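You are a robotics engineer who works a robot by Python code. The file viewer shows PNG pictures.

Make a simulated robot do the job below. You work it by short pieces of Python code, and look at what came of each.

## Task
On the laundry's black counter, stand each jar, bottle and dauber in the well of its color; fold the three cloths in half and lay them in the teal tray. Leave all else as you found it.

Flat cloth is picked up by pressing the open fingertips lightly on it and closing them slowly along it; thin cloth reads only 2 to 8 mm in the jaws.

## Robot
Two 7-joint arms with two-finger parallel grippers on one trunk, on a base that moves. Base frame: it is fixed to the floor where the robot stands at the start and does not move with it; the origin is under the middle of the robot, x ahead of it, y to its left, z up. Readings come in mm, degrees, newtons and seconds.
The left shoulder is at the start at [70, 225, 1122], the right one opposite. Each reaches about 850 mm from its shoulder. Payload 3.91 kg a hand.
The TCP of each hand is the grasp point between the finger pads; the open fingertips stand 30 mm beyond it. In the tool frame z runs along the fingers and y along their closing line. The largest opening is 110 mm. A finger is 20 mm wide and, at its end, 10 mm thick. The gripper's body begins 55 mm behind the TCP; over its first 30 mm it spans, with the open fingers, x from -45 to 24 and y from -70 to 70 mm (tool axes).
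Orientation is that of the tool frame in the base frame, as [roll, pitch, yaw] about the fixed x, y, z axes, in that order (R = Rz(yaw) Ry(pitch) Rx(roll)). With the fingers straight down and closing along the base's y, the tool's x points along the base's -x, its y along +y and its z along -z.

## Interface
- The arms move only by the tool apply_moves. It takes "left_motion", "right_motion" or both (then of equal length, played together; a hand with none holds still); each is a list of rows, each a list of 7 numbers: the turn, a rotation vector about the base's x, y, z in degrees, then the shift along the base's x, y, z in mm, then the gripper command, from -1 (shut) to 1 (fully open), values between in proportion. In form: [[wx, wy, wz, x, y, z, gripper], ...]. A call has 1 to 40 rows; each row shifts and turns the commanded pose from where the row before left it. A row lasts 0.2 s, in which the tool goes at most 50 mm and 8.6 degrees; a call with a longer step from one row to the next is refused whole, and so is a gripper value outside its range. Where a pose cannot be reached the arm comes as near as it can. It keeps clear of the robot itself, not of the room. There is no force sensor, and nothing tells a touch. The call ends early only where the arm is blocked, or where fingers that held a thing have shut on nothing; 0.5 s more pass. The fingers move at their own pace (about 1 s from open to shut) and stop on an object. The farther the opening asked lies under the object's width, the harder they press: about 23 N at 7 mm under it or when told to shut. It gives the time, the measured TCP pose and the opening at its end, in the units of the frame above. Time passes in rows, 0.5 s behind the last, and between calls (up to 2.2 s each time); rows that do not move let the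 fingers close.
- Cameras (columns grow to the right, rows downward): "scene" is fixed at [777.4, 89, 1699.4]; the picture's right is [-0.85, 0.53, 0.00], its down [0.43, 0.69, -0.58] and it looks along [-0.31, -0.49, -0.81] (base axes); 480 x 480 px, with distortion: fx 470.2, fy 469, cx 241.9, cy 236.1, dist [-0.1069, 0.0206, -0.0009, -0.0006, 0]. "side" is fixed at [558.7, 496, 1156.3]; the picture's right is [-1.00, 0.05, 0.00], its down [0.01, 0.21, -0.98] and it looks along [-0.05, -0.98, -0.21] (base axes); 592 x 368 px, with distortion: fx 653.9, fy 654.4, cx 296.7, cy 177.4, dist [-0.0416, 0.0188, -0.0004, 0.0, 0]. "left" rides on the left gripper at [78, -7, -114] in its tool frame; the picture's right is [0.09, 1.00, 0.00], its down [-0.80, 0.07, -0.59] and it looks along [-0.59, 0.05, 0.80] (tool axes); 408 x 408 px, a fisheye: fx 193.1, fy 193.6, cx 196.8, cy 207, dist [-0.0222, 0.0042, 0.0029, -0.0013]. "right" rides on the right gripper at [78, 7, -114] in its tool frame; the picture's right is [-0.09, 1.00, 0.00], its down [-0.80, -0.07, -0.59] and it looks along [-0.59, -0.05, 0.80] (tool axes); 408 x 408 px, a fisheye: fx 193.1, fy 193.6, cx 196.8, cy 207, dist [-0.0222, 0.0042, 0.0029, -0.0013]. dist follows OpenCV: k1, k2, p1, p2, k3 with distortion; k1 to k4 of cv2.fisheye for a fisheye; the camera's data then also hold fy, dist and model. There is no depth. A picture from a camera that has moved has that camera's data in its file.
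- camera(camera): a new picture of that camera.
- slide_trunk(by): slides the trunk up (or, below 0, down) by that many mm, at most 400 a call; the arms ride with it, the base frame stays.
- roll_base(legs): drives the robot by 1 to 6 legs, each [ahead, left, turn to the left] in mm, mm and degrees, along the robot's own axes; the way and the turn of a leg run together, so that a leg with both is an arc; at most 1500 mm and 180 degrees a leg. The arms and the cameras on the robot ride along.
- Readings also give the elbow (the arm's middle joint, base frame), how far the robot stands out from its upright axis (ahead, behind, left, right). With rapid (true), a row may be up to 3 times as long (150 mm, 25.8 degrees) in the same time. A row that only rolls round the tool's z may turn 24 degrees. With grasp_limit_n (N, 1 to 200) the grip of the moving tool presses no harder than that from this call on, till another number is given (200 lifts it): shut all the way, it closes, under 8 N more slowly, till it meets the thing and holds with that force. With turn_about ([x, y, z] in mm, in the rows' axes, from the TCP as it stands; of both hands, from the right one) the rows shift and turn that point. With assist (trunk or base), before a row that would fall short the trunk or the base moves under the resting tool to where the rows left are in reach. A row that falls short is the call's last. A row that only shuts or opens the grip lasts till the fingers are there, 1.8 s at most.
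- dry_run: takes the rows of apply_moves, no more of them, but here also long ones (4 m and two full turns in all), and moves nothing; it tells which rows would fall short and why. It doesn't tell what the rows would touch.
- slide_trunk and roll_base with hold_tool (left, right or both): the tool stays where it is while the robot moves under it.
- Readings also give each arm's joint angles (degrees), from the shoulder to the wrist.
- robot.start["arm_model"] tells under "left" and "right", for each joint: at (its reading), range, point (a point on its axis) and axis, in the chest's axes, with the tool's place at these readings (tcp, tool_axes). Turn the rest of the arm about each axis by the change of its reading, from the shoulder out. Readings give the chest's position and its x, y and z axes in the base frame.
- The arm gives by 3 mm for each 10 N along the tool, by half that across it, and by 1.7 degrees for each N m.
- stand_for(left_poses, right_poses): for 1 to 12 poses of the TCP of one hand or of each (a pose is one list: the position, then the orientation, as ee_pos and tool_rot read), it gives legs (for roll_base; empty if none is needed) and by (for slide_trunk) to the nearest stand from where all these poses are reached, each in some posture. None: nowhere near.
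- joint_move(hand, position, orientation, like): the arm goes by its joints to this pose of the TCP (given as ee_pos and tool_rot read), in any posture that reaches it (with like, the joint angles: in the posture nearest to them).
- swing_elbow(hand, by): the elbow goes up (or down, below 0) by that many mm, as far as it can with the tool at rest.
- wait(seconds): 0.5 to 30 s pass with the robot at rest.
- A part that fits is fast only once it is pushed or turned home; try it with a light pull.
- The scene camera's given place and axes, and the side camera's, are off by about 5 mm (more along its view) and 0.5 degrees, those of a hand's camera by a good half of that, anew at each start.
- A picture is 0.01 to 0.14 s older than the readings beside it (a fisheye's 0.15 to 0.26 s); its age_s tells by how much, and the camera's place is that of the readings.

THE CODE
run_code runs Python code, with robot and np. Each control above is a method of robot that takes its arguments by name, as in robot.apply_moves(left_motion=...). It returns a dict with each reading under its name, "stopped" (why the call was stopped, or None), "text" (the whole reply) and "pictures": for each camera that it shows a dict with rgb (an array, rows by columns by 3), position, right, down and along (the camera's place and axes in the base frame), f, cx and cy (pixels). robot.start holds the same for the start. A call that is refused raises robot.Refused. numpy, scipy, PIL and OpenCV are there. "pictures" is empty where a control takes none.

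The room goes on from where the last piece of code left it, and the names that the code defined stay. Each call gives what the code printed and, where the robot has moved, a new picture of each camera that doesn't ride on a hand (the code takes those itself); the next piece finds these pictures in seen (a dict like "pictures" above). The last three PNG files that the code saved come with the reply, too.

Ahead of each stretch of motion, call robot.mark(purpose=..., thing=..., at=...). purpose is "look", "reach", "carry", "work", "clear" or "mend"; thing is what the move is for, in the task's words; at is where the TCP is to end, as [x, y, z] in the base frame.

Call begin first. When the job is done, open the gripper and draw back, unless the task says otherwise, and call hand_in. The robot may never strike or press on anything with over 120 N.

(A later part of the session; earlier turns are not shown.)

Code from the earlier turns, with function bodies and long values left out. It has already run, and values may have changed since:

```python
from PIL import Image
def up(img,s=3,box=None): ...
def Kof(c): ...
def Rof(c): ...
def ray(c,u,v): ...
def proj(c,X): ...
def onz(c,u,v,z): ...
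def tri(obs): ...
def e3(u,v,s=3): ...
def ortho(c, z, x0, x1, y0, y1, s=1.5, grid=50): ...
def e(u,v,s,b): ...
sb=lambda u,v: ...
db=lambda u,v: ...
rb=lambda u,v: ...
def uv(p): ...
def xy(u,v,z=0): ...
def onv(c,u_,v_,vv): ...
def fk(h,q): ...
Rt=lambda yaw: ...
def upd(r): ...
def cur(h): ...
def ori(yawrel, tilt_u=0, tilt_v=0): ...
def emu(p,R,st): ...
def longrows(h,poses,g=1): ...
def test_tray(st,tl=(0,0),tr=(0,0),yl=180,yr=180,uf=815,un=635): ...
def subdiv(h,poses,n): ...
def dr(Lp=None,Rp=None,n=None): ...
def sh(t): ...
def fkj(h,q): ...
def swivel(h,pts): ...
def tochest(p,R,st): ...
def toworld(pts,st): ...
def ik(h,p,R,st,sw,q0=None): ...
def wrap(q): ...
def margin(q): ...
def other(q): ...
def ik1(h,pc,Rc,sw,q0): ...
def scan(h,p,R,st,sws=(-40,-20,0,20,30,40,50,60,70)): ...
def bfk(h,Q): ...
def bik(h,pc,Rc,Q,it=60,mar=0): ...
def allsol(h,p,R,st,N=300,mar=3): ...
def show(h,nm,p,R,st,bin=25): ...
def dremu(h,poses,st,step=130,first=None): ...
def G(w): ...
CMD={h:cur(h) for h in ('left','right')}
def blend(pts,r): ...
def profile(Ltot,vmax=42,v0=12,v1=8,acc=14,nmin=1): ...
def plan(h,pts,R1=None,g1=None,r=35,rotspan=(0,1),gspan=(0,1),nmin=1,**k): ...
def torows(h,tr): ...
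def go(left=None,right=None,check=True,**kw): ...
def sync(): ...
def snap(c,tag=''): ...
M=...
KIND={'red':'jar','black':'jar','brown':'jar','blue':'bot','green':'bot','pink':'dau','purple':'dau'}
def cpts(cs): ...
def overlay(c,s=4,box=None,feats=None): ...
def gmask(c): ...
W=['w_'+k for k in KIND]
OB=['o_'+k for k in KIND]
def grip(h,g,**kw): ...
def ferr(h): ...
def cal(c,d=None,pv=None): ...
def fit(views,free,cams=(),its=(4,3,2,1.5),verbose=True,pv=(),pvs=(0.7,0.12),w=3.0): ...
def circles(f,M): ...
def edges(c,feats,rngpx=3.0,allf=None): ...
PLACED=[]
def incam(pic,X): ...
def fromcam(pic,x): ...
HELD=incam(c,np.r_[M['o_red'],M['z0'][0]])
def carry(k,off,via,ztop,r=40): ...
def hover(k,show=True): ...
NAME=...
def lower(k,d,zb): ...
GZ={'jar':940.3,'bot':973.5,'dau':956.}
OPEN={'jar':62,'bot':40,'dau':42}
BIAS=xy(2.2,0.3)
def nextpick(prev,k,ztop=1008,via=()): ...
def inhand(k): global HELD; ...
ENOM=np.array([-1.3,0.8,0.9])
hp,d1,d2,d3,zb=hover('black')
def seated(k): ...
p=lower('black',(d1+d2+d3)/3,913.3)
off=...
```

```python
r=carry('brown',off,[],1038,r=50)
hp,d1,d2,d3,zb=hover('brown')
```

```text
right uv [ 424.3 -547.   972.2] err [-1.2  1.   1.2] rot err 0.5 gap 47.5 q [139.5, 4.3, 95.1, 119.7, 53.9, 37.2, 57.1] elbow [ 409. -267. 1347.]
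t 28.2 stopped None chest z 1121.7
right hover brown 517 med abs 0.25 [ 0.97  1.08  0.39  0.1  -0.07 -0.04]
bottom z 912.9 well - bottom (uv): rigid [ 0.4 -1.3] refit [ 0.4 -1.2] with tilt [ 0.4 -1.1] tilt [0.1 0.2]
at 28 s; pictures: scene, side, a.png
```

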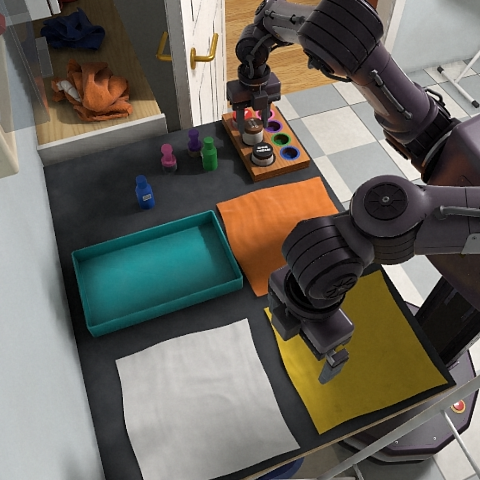

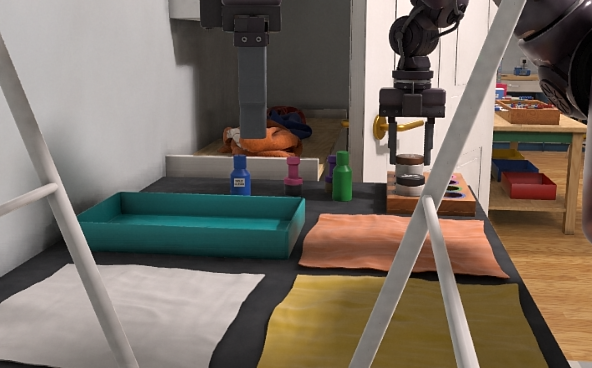

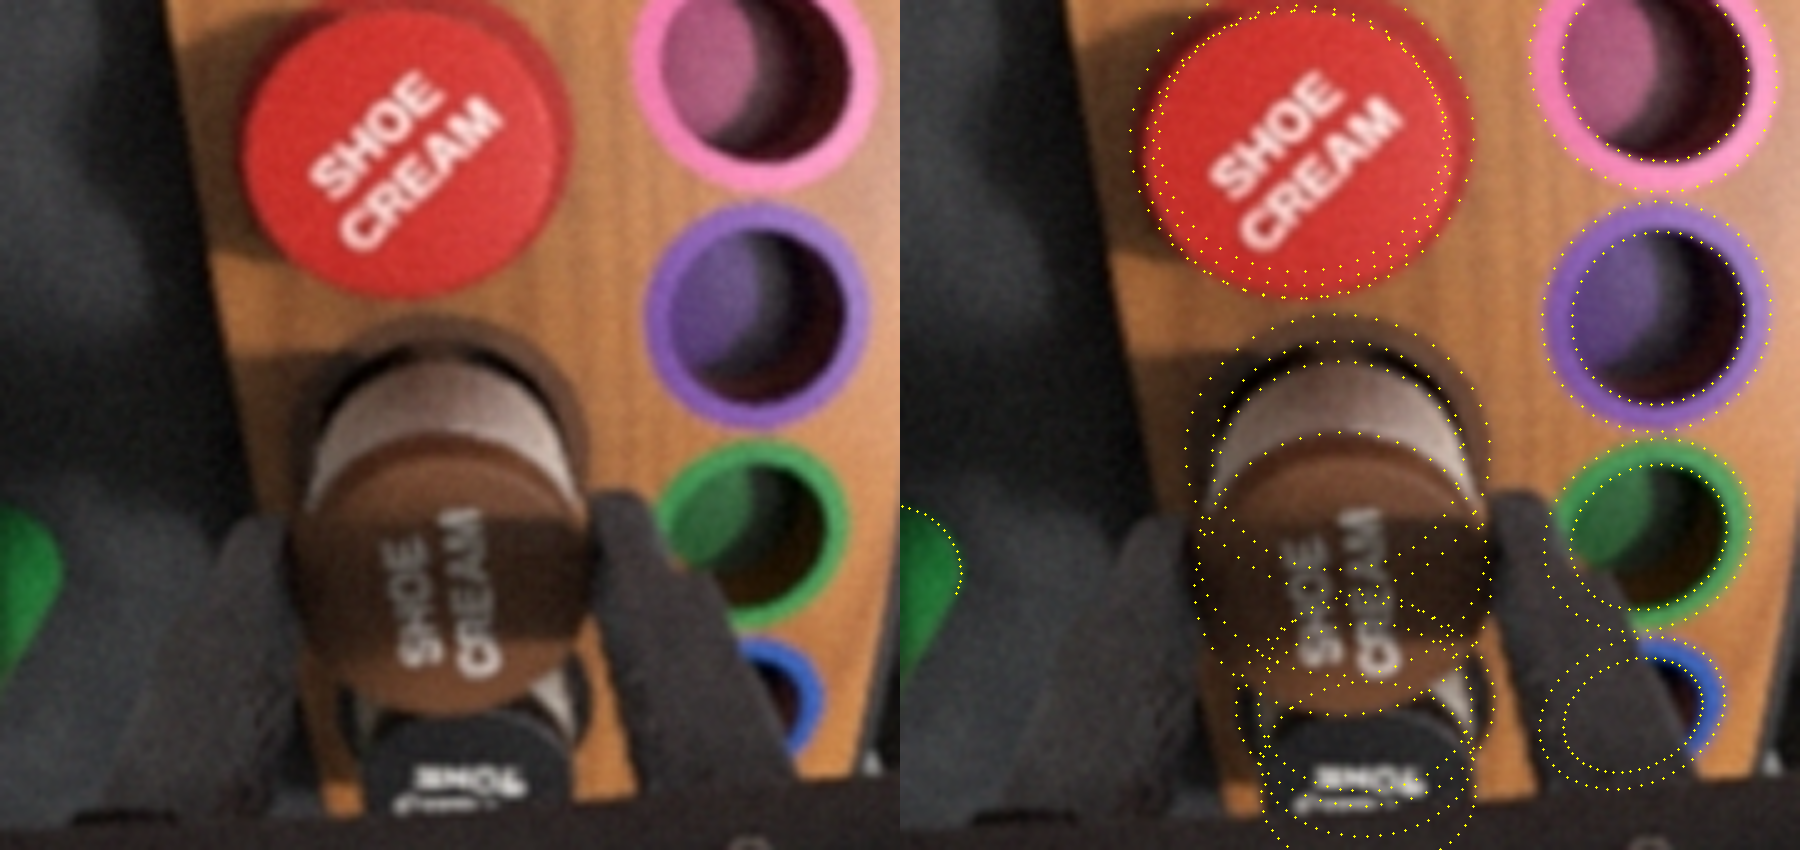

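```python
p=lower('brown',(d1+d2+d3)/3,913.1)
Image.fromarray(up(p['rgb'],4,(110,70,290,240))).save('a.png')
if seated('brown'):
    nextpick('brown','green',ztop=1012); off,gp=inhand('green')
```

```text
right uv [ 425.1 -548.3  949.3] err [-0.8  0.9  1.8] rot err 0.5 gap 47.5 q [138.2, 6.4, 97.7, 120.0, 51.8, 33.8, 56.3] elbow [ 416. -276. 1340.]
t 29.3 stopped None chest z 1121.5
right down brown 288 med abs 0.25 [ 1.24  1.   -0.64  0.06 -0.07  0.03]
rigid bottom 890.8 refit bottom [890.3] off well [ 0.2 -0.4]
right uv [ 424.5 -548.5  948. ] err [-1.5  0.8  0.5] rot err 0.6 gap 62.5 q [138.1, 6.6, 97.7, 120.1, 51.8, 33.7, 56.1] elbow [ 416. -277. 1340.]
t 30.1 stopped None chest z 1121.4
right uv [ 539.8 -521.9  974.7] err [-1.   0.6  1.2] rot err 0.4 gap 21.2 q [139.4, 3.8, 110.5, 105.7, 51.8, 40.8, 76.6] elbow [ 414. -262. 1344.]
t 33.1 stopped None chest z 1122.2
right grip green 526 med abs 0.21 [ 0.4   0.6  -0.29  0.04  0.   -0.07]
moved from model [ 0.4 -0.7] off [ -2.3  -0.9 -92. ] HELD [  0.5 -62.1 212.2]
at 33 s; pictures: scene, side, a.png, b.png
```

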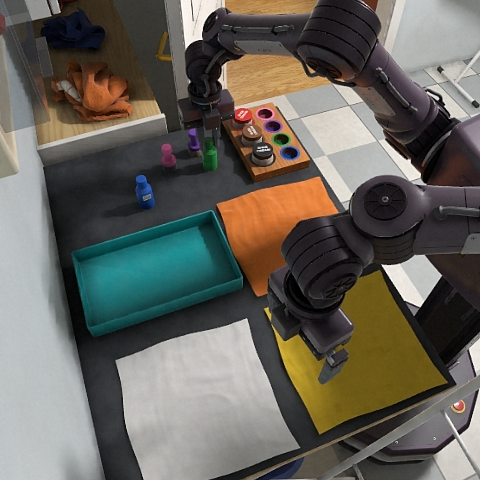

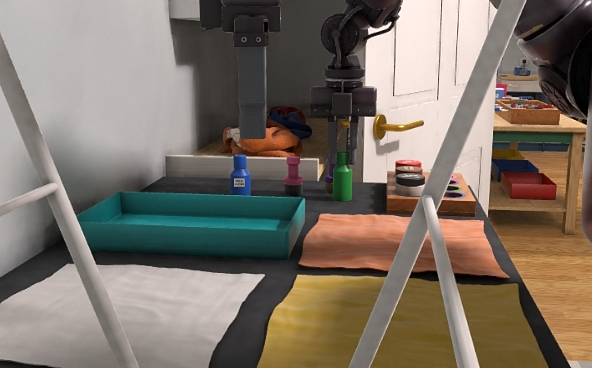

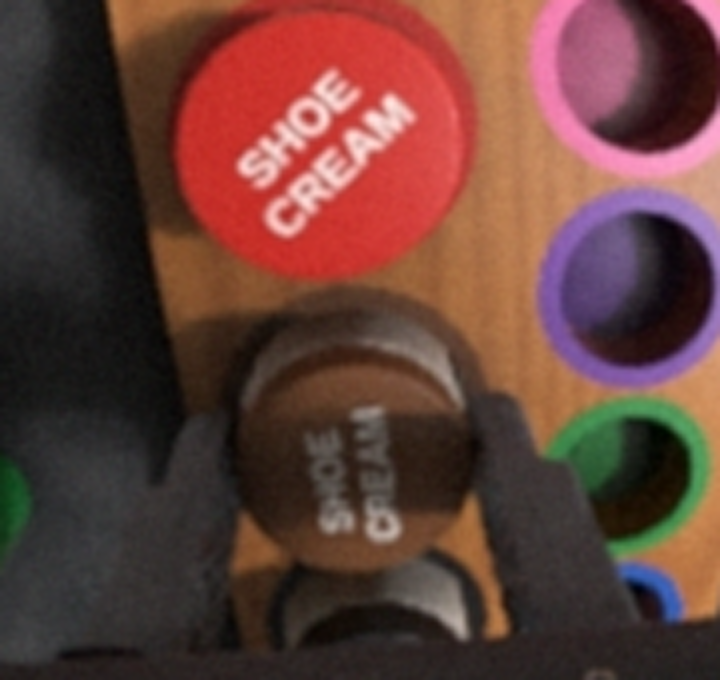

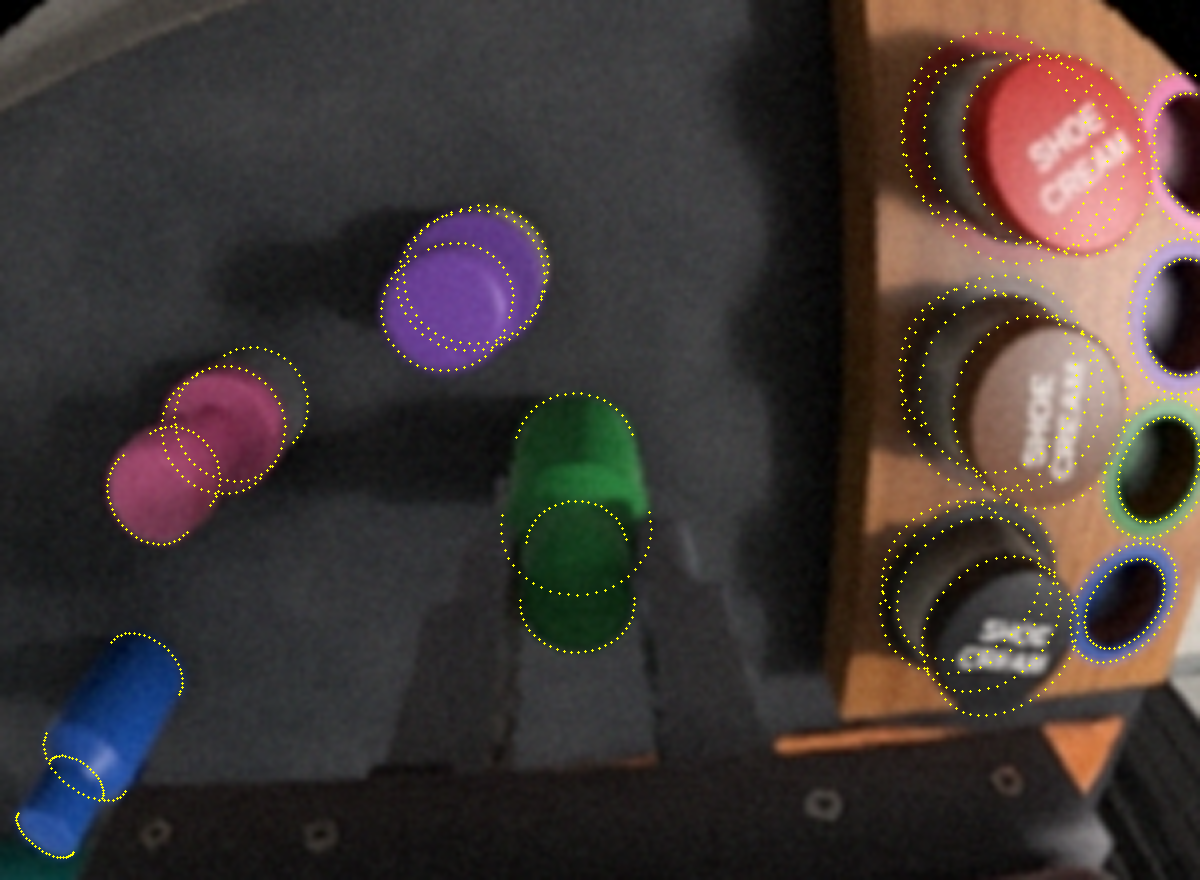

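```python
r=carry('green',off,[],1044,r=32)
hp,d1,d2,d3,zb=hover('green')
```

```text
right uv [ 358.2 -522.3 1006.2] err [-0.8  0.8  1.3] rot err 0.4 gap 20.8 q [143.2, -2.9, 83.5, 130.6, 53.8, 42.7, 45.8] elbow [ 386. -233. 1364.]
t 35.7 stopped None chest z 1121.9
right hover green 496 med abs 0.22 [ 1.26  1.39  0.66  0.07 -0.04 -0.1 ]
bottom z 913.3 well - bottom (uv): rigid [ 0.3 -1.5] refit [ 0.1 -1.3] with tilt [-0.1 -1.6] tilt [-0.5 -0.5]
at 36 s; pictures: scene, side, a.png
```

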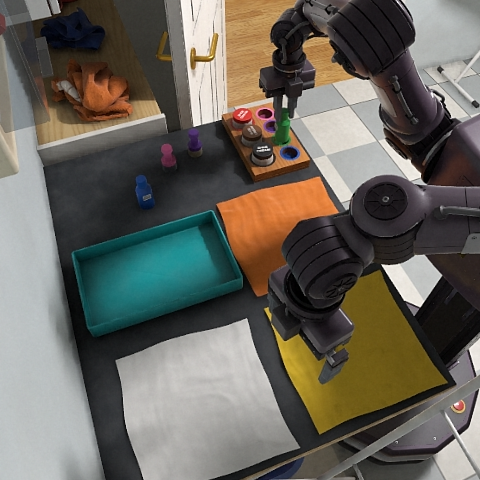

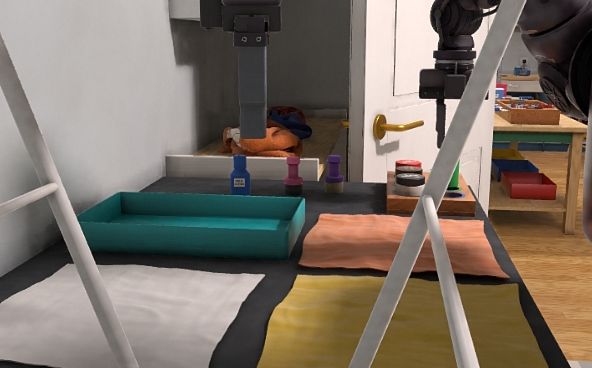

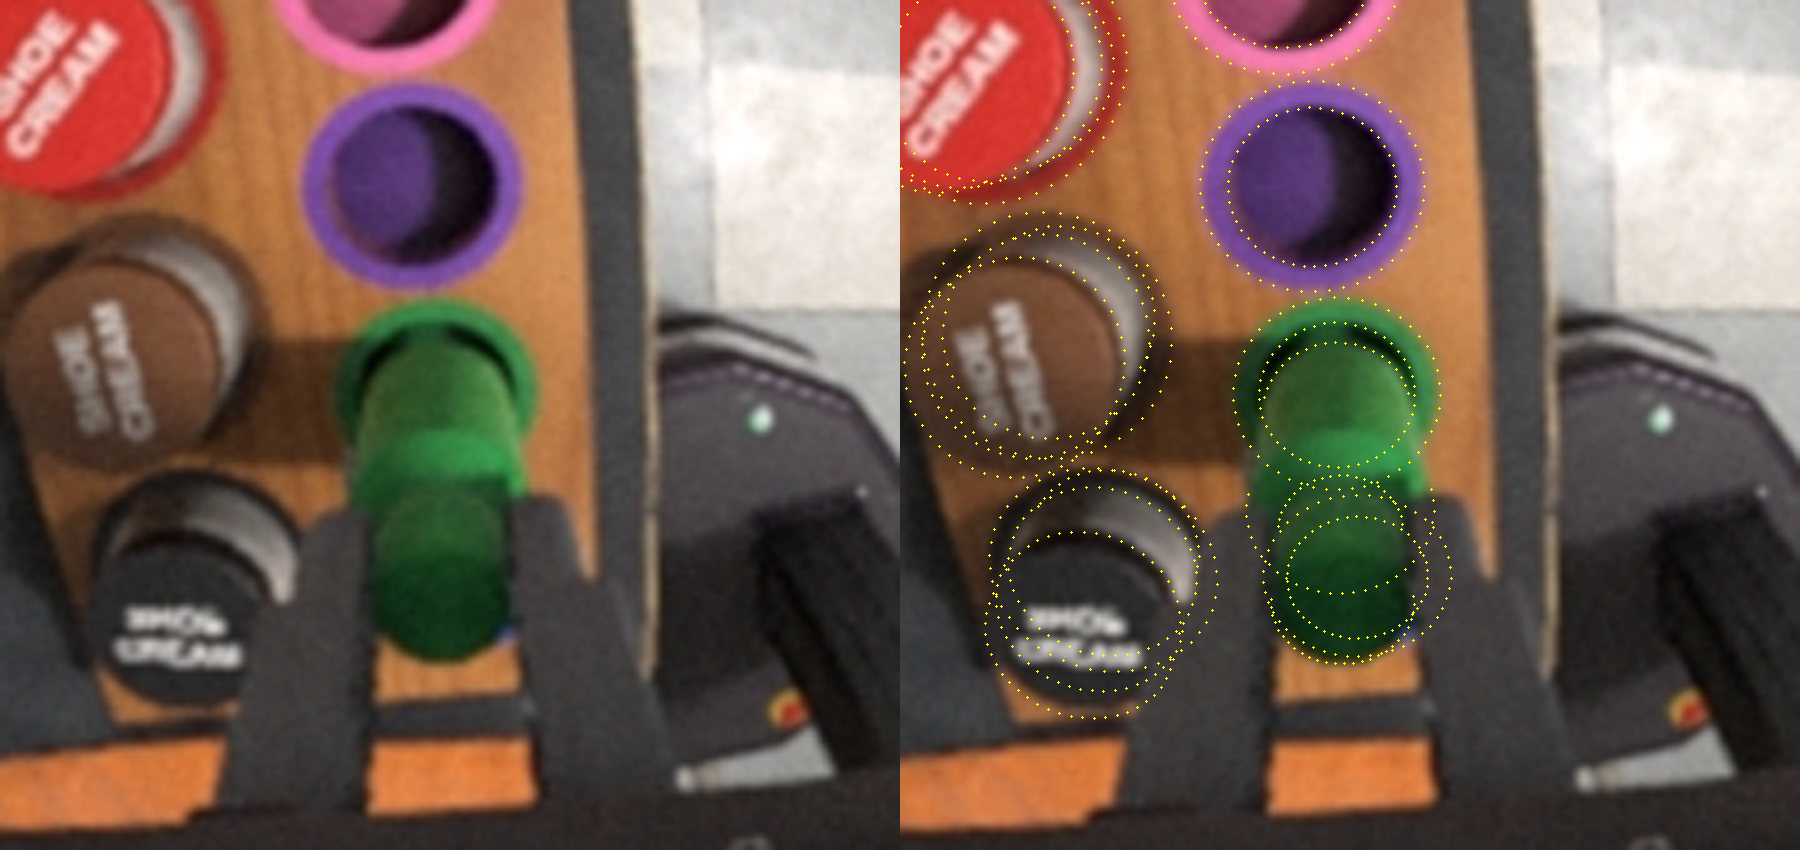

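```python
def nextpick(prev,k,ztop=1008,zend=None,r=(22,35)):
    p0,R=CMD['right']; t=np.r_[M['o_'+k],GZ[KIND[k]]]+BIAS; zend=zend or ztop
    go_=G(OPEN[KIND[prev]]); gn=G(OPEN[KIND[k]])
    robot.mark(purpose='clear',thing=NAME[prev],at=[float(p0[0]),float(p0[1]),float(ztop)])
    go(right=[(p0,R,go_)],check=False)
    robot.mark(purpose='reach',thing=NAME[k],at=list(map(float,t)))
    tr=plan('right',[np.r_[p0[:2],ztop],np.r_[t[:2],zend],t],g1=gn if abs(gn-go_)>0.06 else go_,gspan=(0.25,0.6),r=r,v1=6,v0=14,acc=11)
    tr.append((t,R,-1.0))
    go(right=tr)
OPEN['dau']=40
p=lower('green',(d1+d2+d3)/3,913.3)
Image.fromarray(up(p['rgb'],4,(110,70,290,240))).save('a.png')
if seated('green'):
    nextpick('green','purple',ztop=1034,zend=1012); off,gp=inhand('purple')
```

```text
right uv [ 358.  -523.7  982.7] err [-1.1  0.9  1.5] rot err 0.4 gap 20.8 q [141.3, -0.2, 85.8, 131.4, 52.8, 38.2, 44.8] elbow [ 397. -245. 1357.]
t 37.0 stopped None chest z 1121.9
right down green 296 med abs 0.22 [ 0.92  1.26  0.12  0.06 -0.04 -0.  ]
rigid bottom 889.9 refit bottom [890.6] off well [-0.7 -0.7]
right uv [ 358.3 -524.2  982.8] err [-0.9  0.4  1.6] rot err 0.4 gap 39.8 q [141.3, -0.2, 85.8, 131.3, 52.8, 38.4, 44.9] elbow [ 397. -245. 1357.]
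t 37.7 stopped None chest z 1121.8
right uv [ 559.  -577.5  956.8] err [-1.3  0.7  0.8] rot err 0.4 gap 24.7 q [137.4, 15.2, 111.9, 93.6, 50.0, 42.8, 75.8] elbow [ 424. -319. 1326.]
t 41.5 stopped None chest z 1121.3
right grip purple 254 med abs 0.23 [ 0.4   0.77  0.26  0.03 -0.03 -0.02]
moved from model [0.3 0.6] off [ -2.1   0.  -73.7] HELD [  0.5 -50.8 198.1]
at 42 s; pictures: scene, side, a.png, b.png
```

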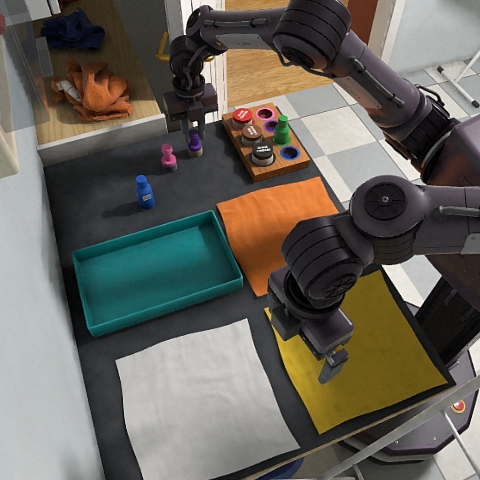

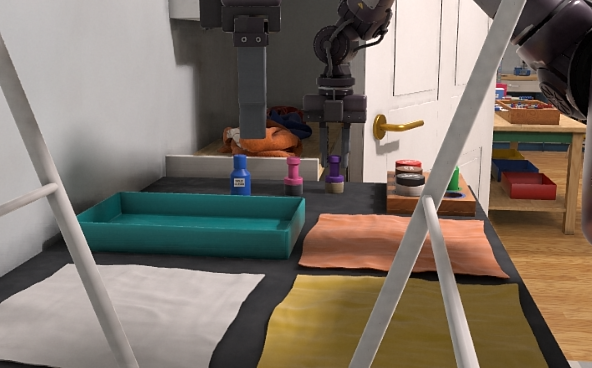

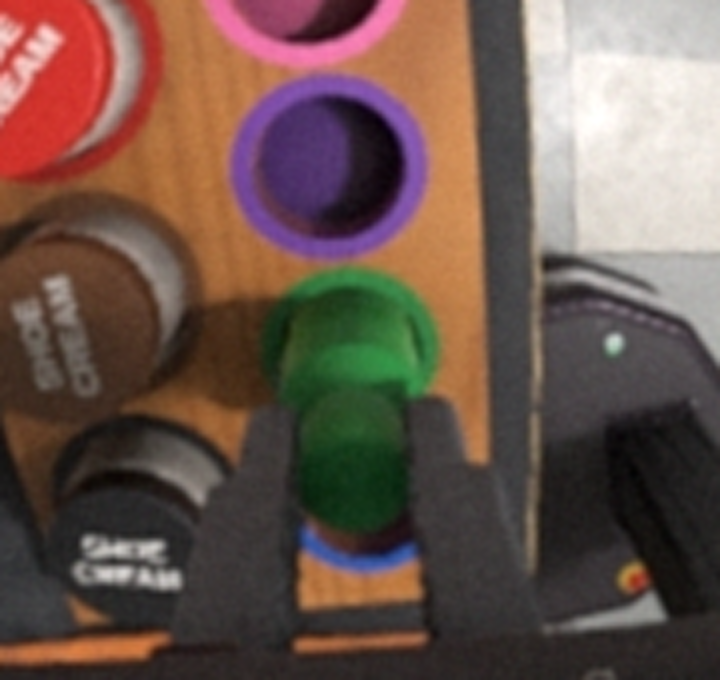

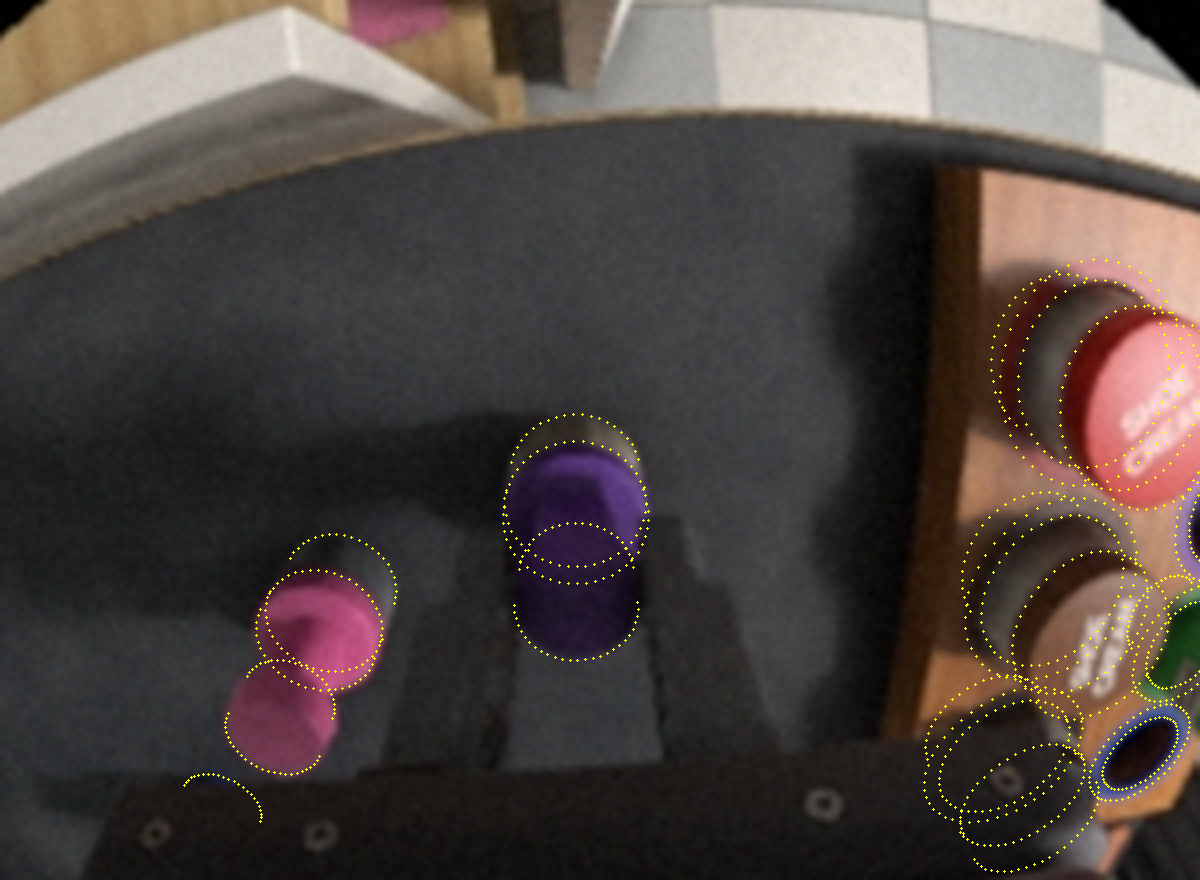

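```python
CB=xy(-0.2,0.9)
r=carry('purple',off+CB,[],1026,r=32)
hp,d1,d2,d3,zb=hover('purple')
```

```text
right uv [ 358.2 -574.   987.3] err [-1.3  0.8  0.6] rot err 0.5 gap 24.7 q [142.2, 8.8, 84.3, 121.6, 54.0, 39.4, 45.0] elbow [ 398. -292. 1355.]
t 44.0 stopped None chest z 1121.8
right hover purple 260 med abs 0.21 [ 1.08  1.37  0.51  0.05 -0.04 -0.03]
bottom z 912.4 well - bottom (uv): rigid [ 0.2 -0.1] refit [-0.  -0.1] with tilt [-0.1 -0.4] tilt [-0.6 -1. ]
at 44 s; pictures: scene, side, a.png
```

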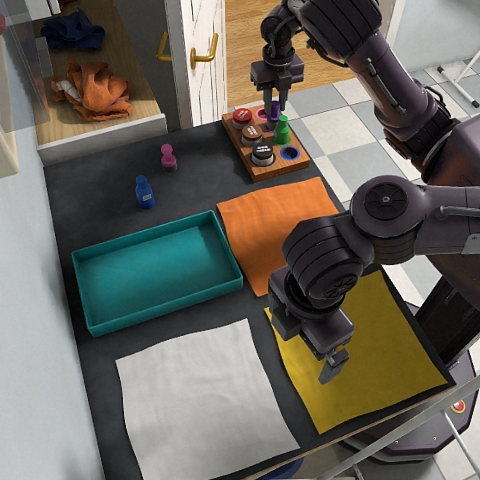

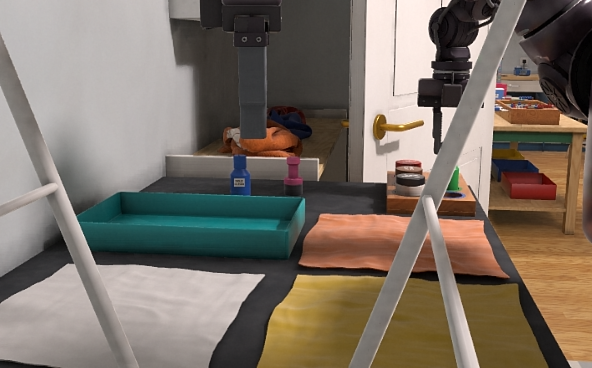

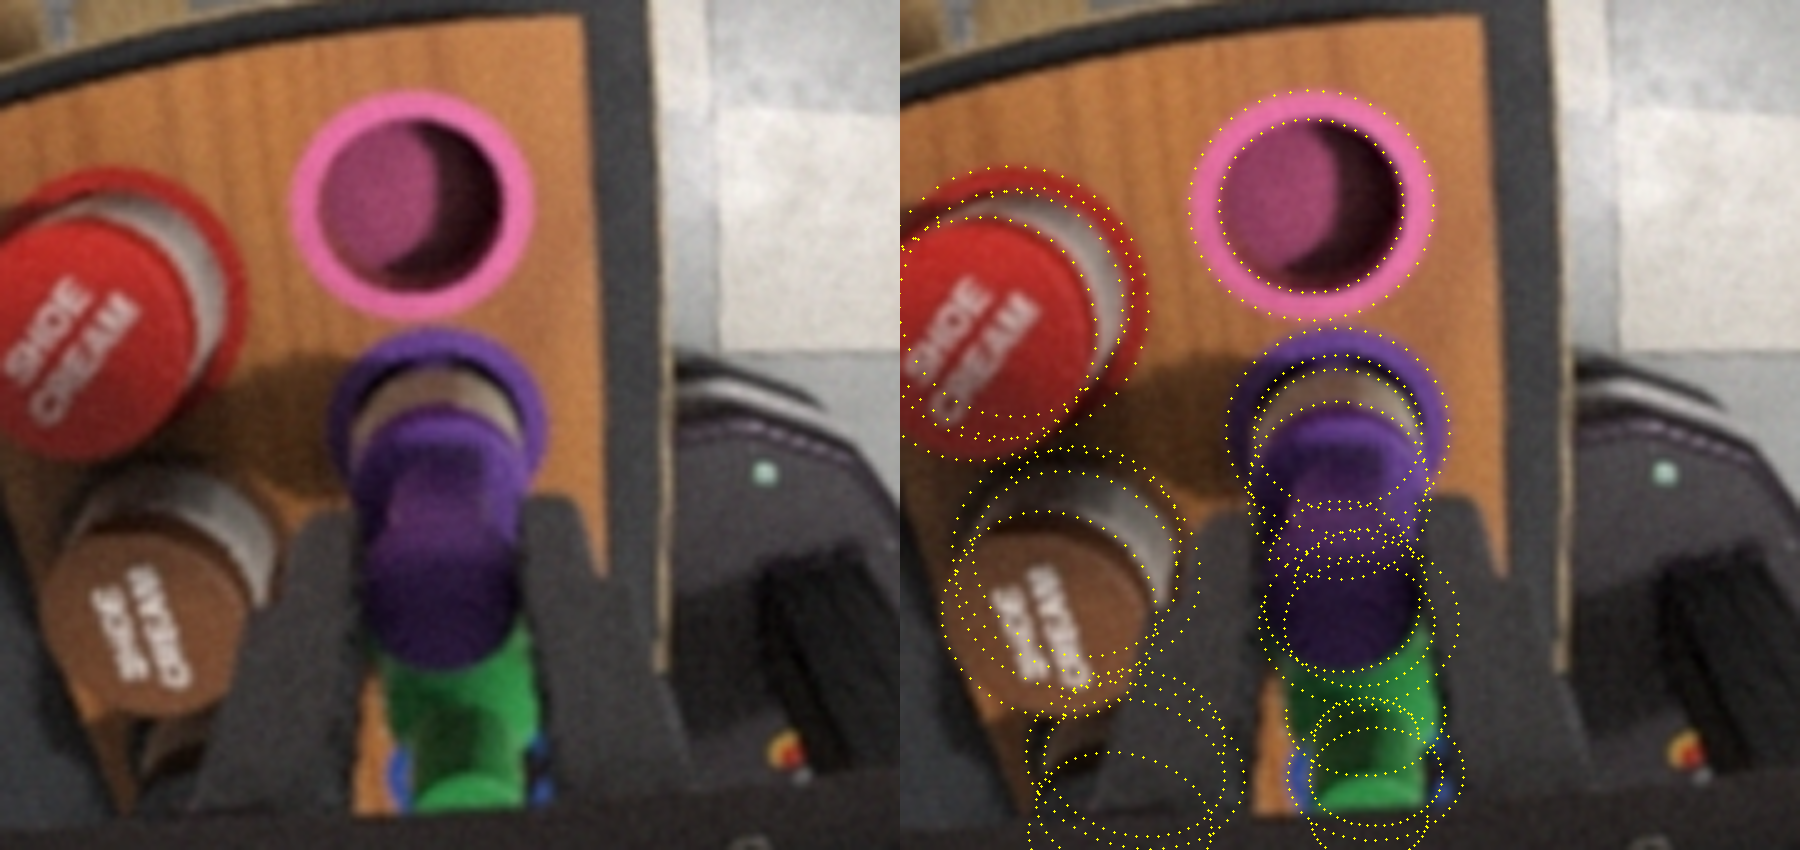

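```python
p=lower('purple',(d1+d2+d3)/3,912.8)
Image.fromarray(up(p['rgb'],4,(110,70,290,240))).save('a.png')
if seated('purple'):
    nextpick('purple','pink',ztop=1016,zend=1010); off,gp=inhand('pink')
```

```text
right uv [ 358.3 -574.7  965. ] err [-1.3  0.3  1.5] rot err 0.5 gap 24.7 q [140.5, 10.9, 86.5, 122.3, 53.0, 35.7, 44.1] elbow [ 406. -302. 1347.]
t 45.1 stopped None chest z 1121.8
right down purple 146 med abs 0.28 [ 0.97  2.79 -0.4   0.07 -0.02 -0.  ]
rigid bottom 891.7 refit bottom [886.6] off well [-0.3  3.2]
at 45 s; pictures: scene, side, a.png
```

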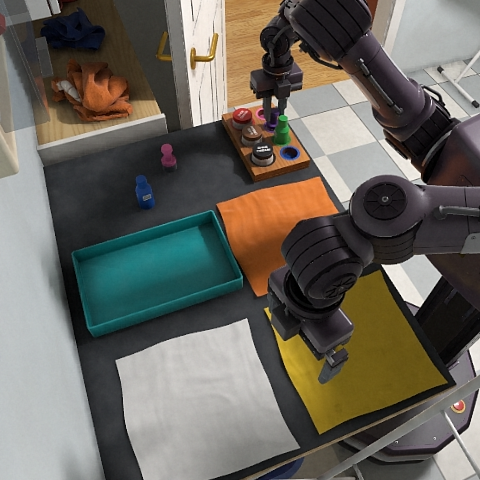

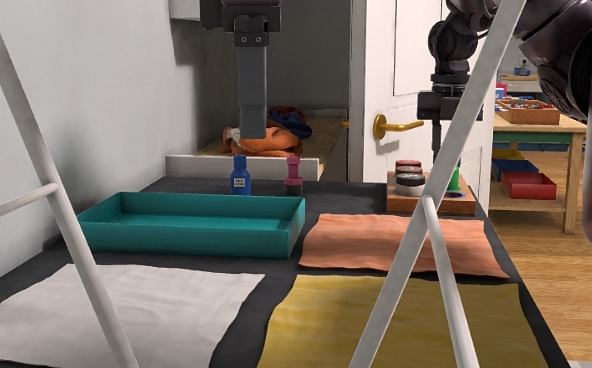

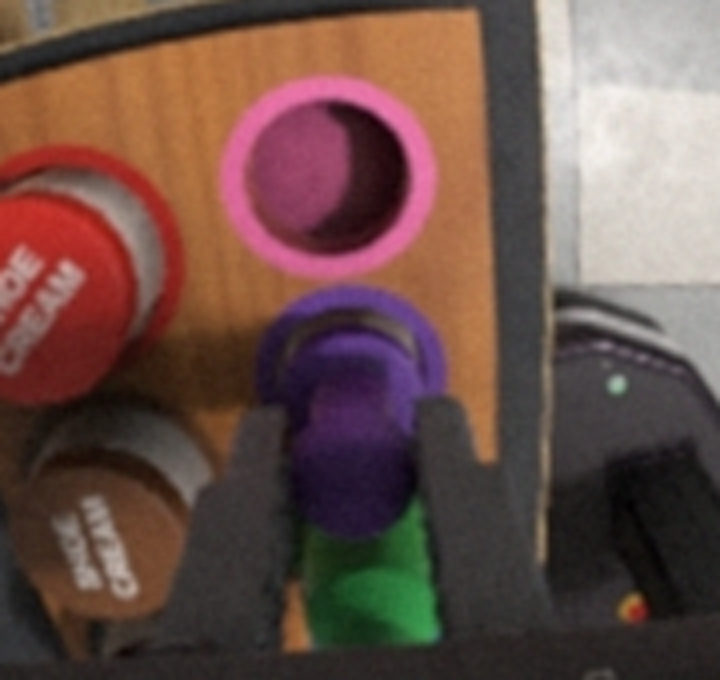

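```python
def setplaced(k): M['o_'+k]=M['w_'+k].copy(); M['dz'+k]=np.array([8.]); M['tl'+k]=np.zeros(2)
for k in PLACED: setplaced(k)
nextpick('purple','pink',ztop=1016,zend=1010); off,gp=inhand('pink')
```

```text
right uv [ 358.7 -574.   965. ] err [-0.8  0.9  1.5] rot err 0.5 gap 39.6 q [140.5, 10.8, 86.6, 122.3, 52.9, 35.7, 44.3] elbow [ 406. -301. 1347.]
t 45.9 stopped None chest z 1121.7
right uv [ 631.  -550.6  956.9] err [-1.3  0.3  0.9] rot err 0.4 gap 24.6 q [134.9, 16.7, 121.1, 82.6, 48.8, 47.5, 86.2] elbow [ 434. -323. 1313.]
t 49.9 stopped None chest z 1121.3
right grip pink 88 med abs 0.22 [ 0.21  0.28 -0.27  0.01 -0.02 -0.02]
moved from model [ 0.5 -0.4] off [ -2.1   0.2 -73.9] HELD [  0.5 -50.7 198.4]
at 50 s; pictures: scene, side, b.png
```

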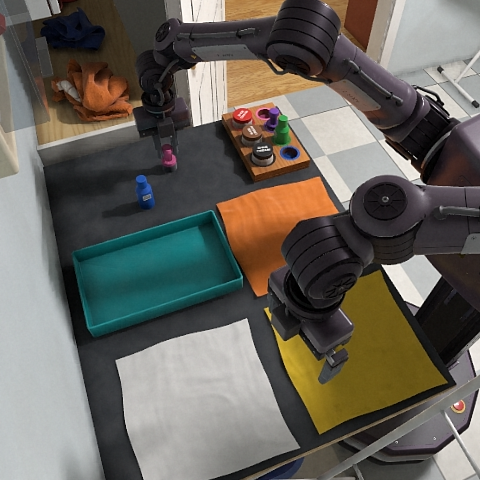

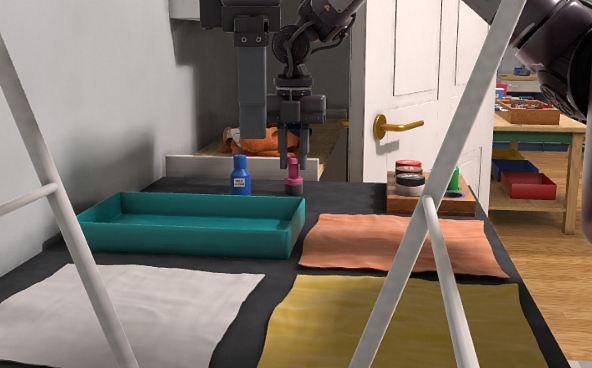

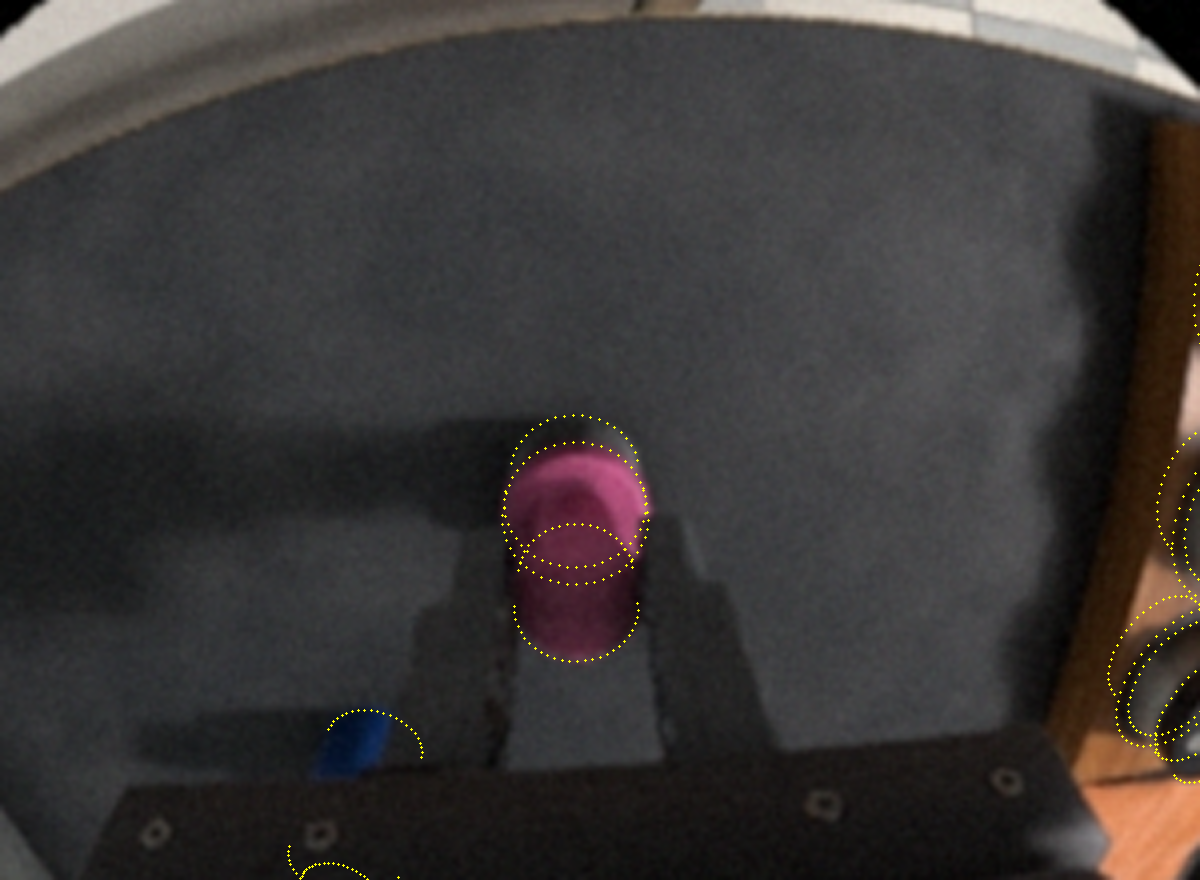

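```python
r=carry('pink',off+CB,[],1026,r=32)
hp,d1,d2,d3,zb=hover('pink')
```

```text
right uv [ 359.1 -624.2  988.4] err [-1.   0.7  1.5] rot err 0.2 gap 24.6 q [143.1, 17.3, 83.5, 111.2, 55.4, 40.4, 46.5] elbow [ 396. -337. 1348.]
t 52.7 stopped None chest z 1122.0
right hover pink 67 med abs 0.26 [ 1.16  1.13  0.8   0.04 -0.05 -0.02]
bottom z 913.0 well - bottom (uv): rigid [0.1 0. ] refit [-0.  -0.2] with tilt [-0.2 -0.1] tilt [-0.3  0.3]
at 53 s; pictures: scene, side, a.png
```

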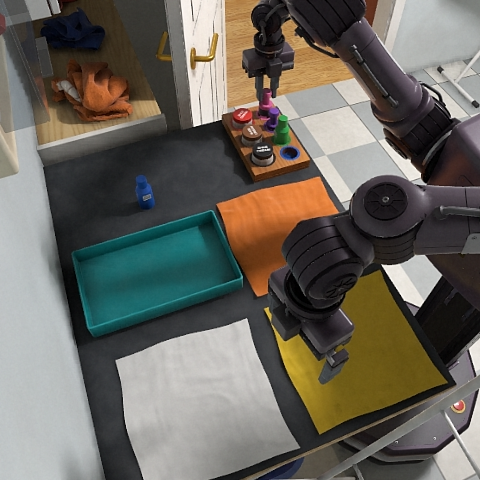

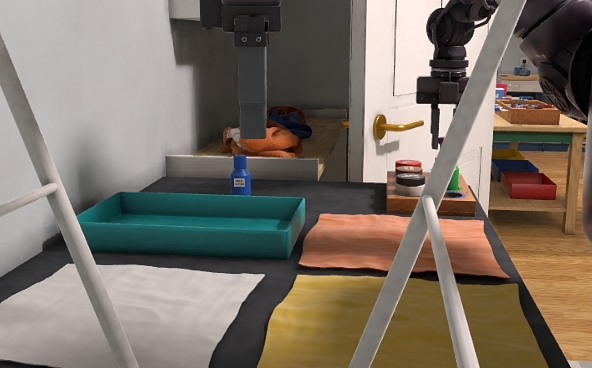

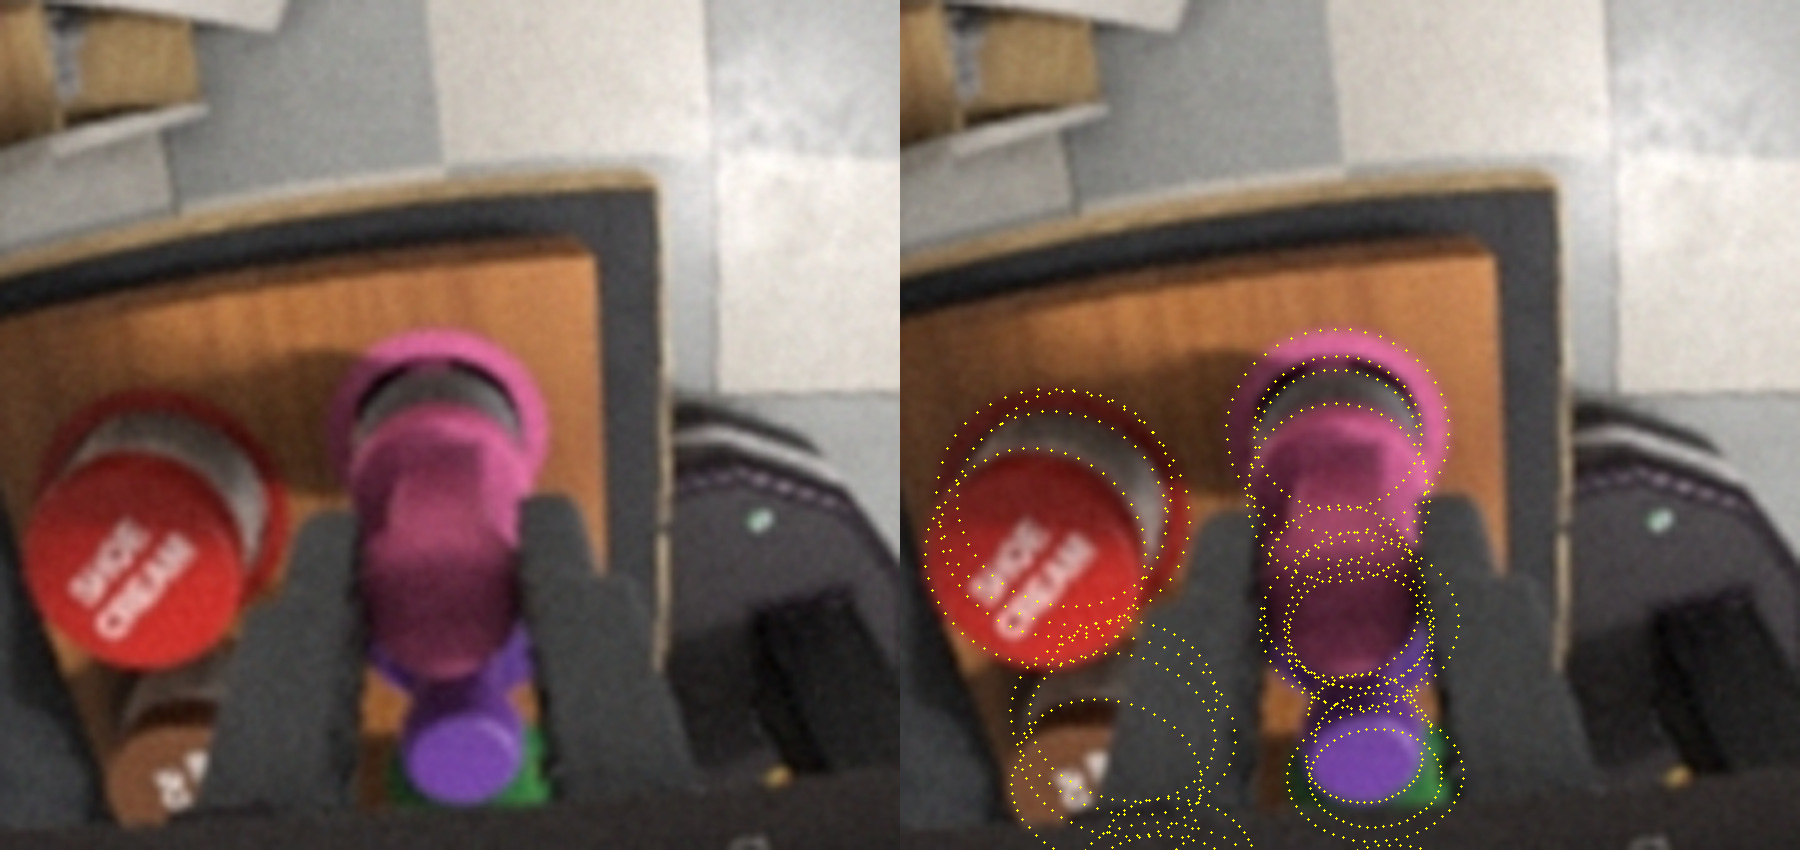

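```python
p=lower('pink',(d1+d2+d3)/3,913.0)
Image.fromarray(up(p['rgb'],4,(110,70,290,240))).save('a.png')
if ferr('right')[2]<3:
    setplaced('pink'); nextpick('pink','blue',ztop=1016,zend=1026); off,gp=inhand('blue')
```

```text
right uv [ 358.9 -624.1  965.2] err [-1.2  1.   1.7] rot err 0.3 gap 24.6 q [141.2, 19.2, 85.6, 112.1, 54.1, 36.9, 45.5] elbow [ 402. -345. 1339.]
t 53.9 stopped None chest z 1122.0
right down pink 28 med abs 0.32 [ 0.71  0.9   0.16  0.03 -0.02  0.  ]
rigid bottom 890.1 refit bottom [897.2] off well [-0.8 -5.4]
right uv [ 359.2 -624.7  963.8] err [-1.   0.3  0.3] rot err 0.3 gap 39.6 q [141.1, 19.4, 85.8, 112.0, 54.0, 36.9, 45.6] elbow [ 402. -346. 1338.]
t 54.6 stopped None chest z 1122.0
right uv [ 709.4 -460.8  974.4] err [-0.4  0.5  0.9] rot err 0.2 gap 21.1 q [132.9, 11.9, 133.0, 74.1, 48.0, 53.6, 101.0] elbow [ 443. -295. 1309.]
t 59.3 stopped None chest z 1121.0
right grip blue 8 med abs 0.30 [ 0.11  0.23 -0.09  0.01 -0.01 -0.01]
moved from model [ 0.7 -1.2] off [ -2.8  -1.  -91.3] HELD [  0.9 -61.8 211.7]
at 59 s; pictures: scene, side, a.png, b.png
```

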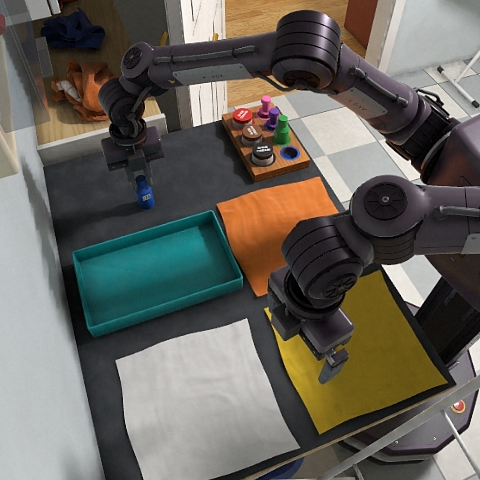

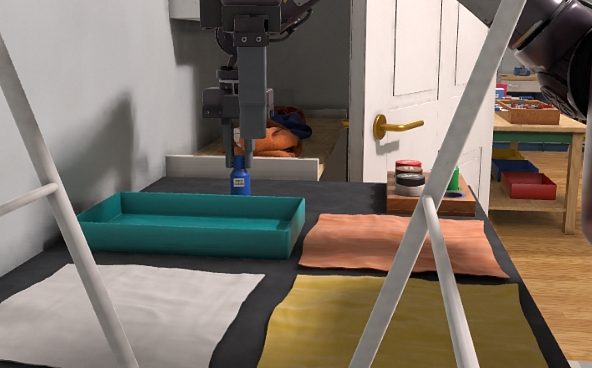

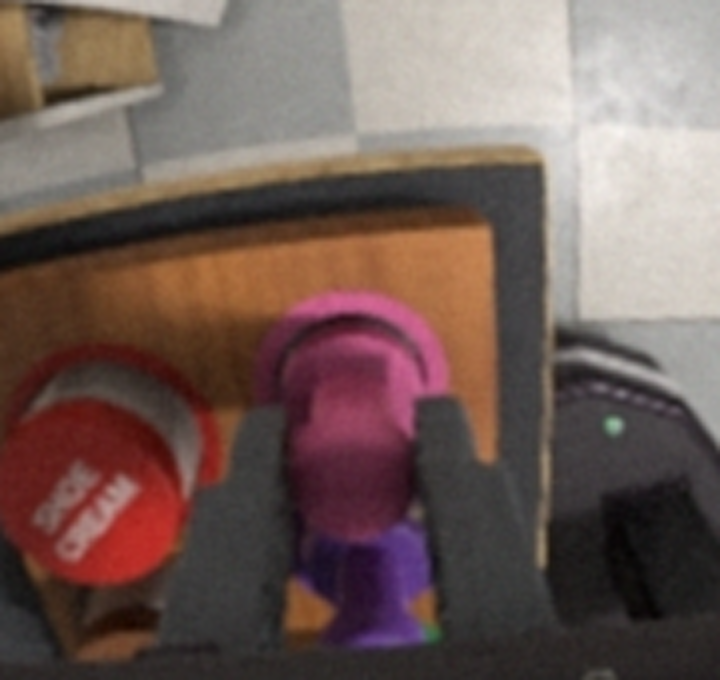

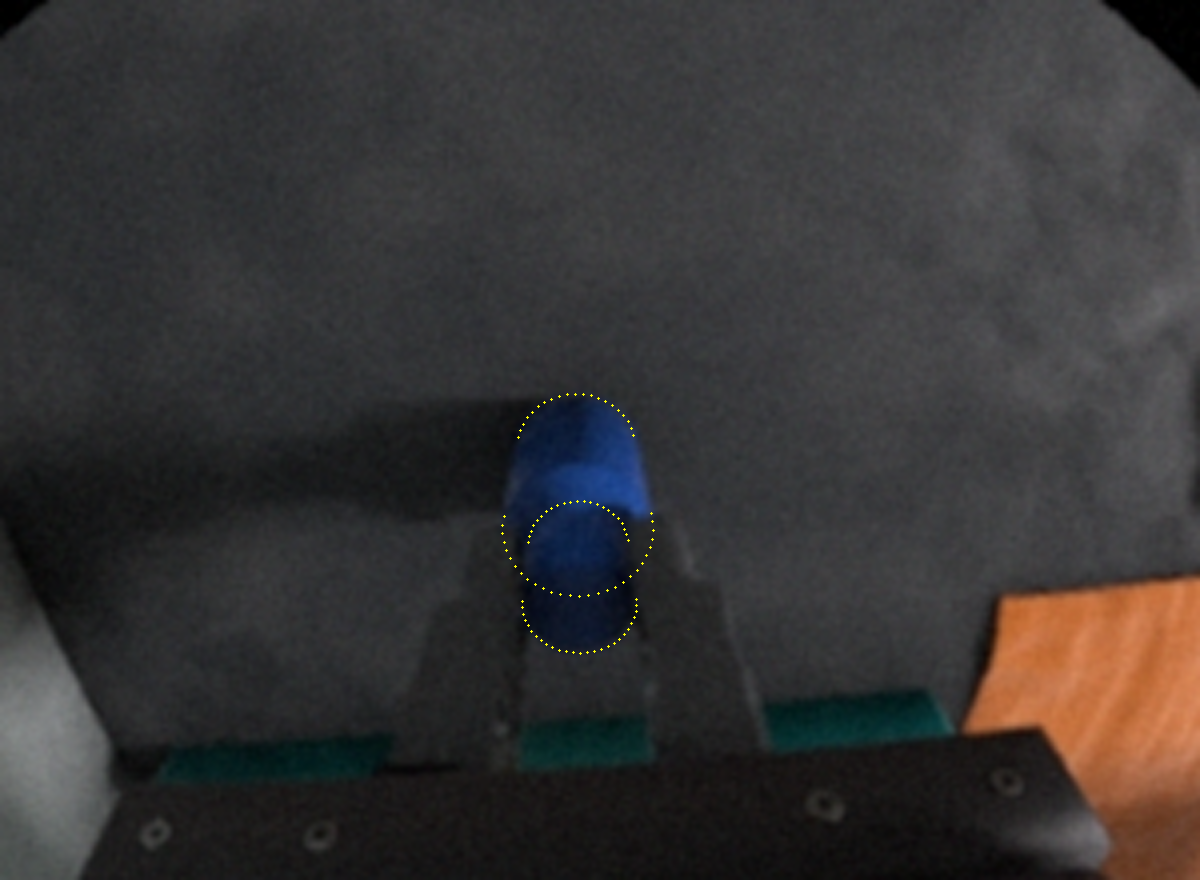

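```python
off=xy(-2.5,-0.9,-91.7)
t=np.r_[M['w_blue'],913]-off-CB; p0=CMD['right'][0]
tr=plan('right',[np.r_[p0[:2],1043],np.r_[t[:2],1043],t],r=32,v1=5); tr+=[(t-[0,0,z],tr[-1][1],-1) for z in (3,10,18,24)]+[(t+[0,0,z],tr[-1][1],-1) for z in (-10,10,30)]
txt=robot.dry_run(right_motion=torows('right',tr))['text']; print(txt)
if 'every row' in txt:
    r=carry('blue',off+CB,[],1043,r=32)
    hp,d1,d2,d3,zb=hover('blue')
```

```text
every row is in reach
right uv [ 357.9 -472.8 1005.7] err [-0.8  1.3  1. ] rot err 0.3 gap 21.1 q [145.4, -13.6, 86.0, 139.3, 50.7, 44.2, 47.0] elbow [ 365. -180. 1367.]
t 62.5 stopped None chest z 1121.6
right hover blue 227 med abs 0.22 [ 0.09  1.2  -1.35  0.01 -0.03  0.03]
bottom z 914.6 well - bottom (uv): rigid [-0.9  0.8] refit [-1.   1.1] with tilt [-0.7 -0. ] tilt [ 0.2 -1.4]
at 63 s; pictures: scene, side, a.png
```

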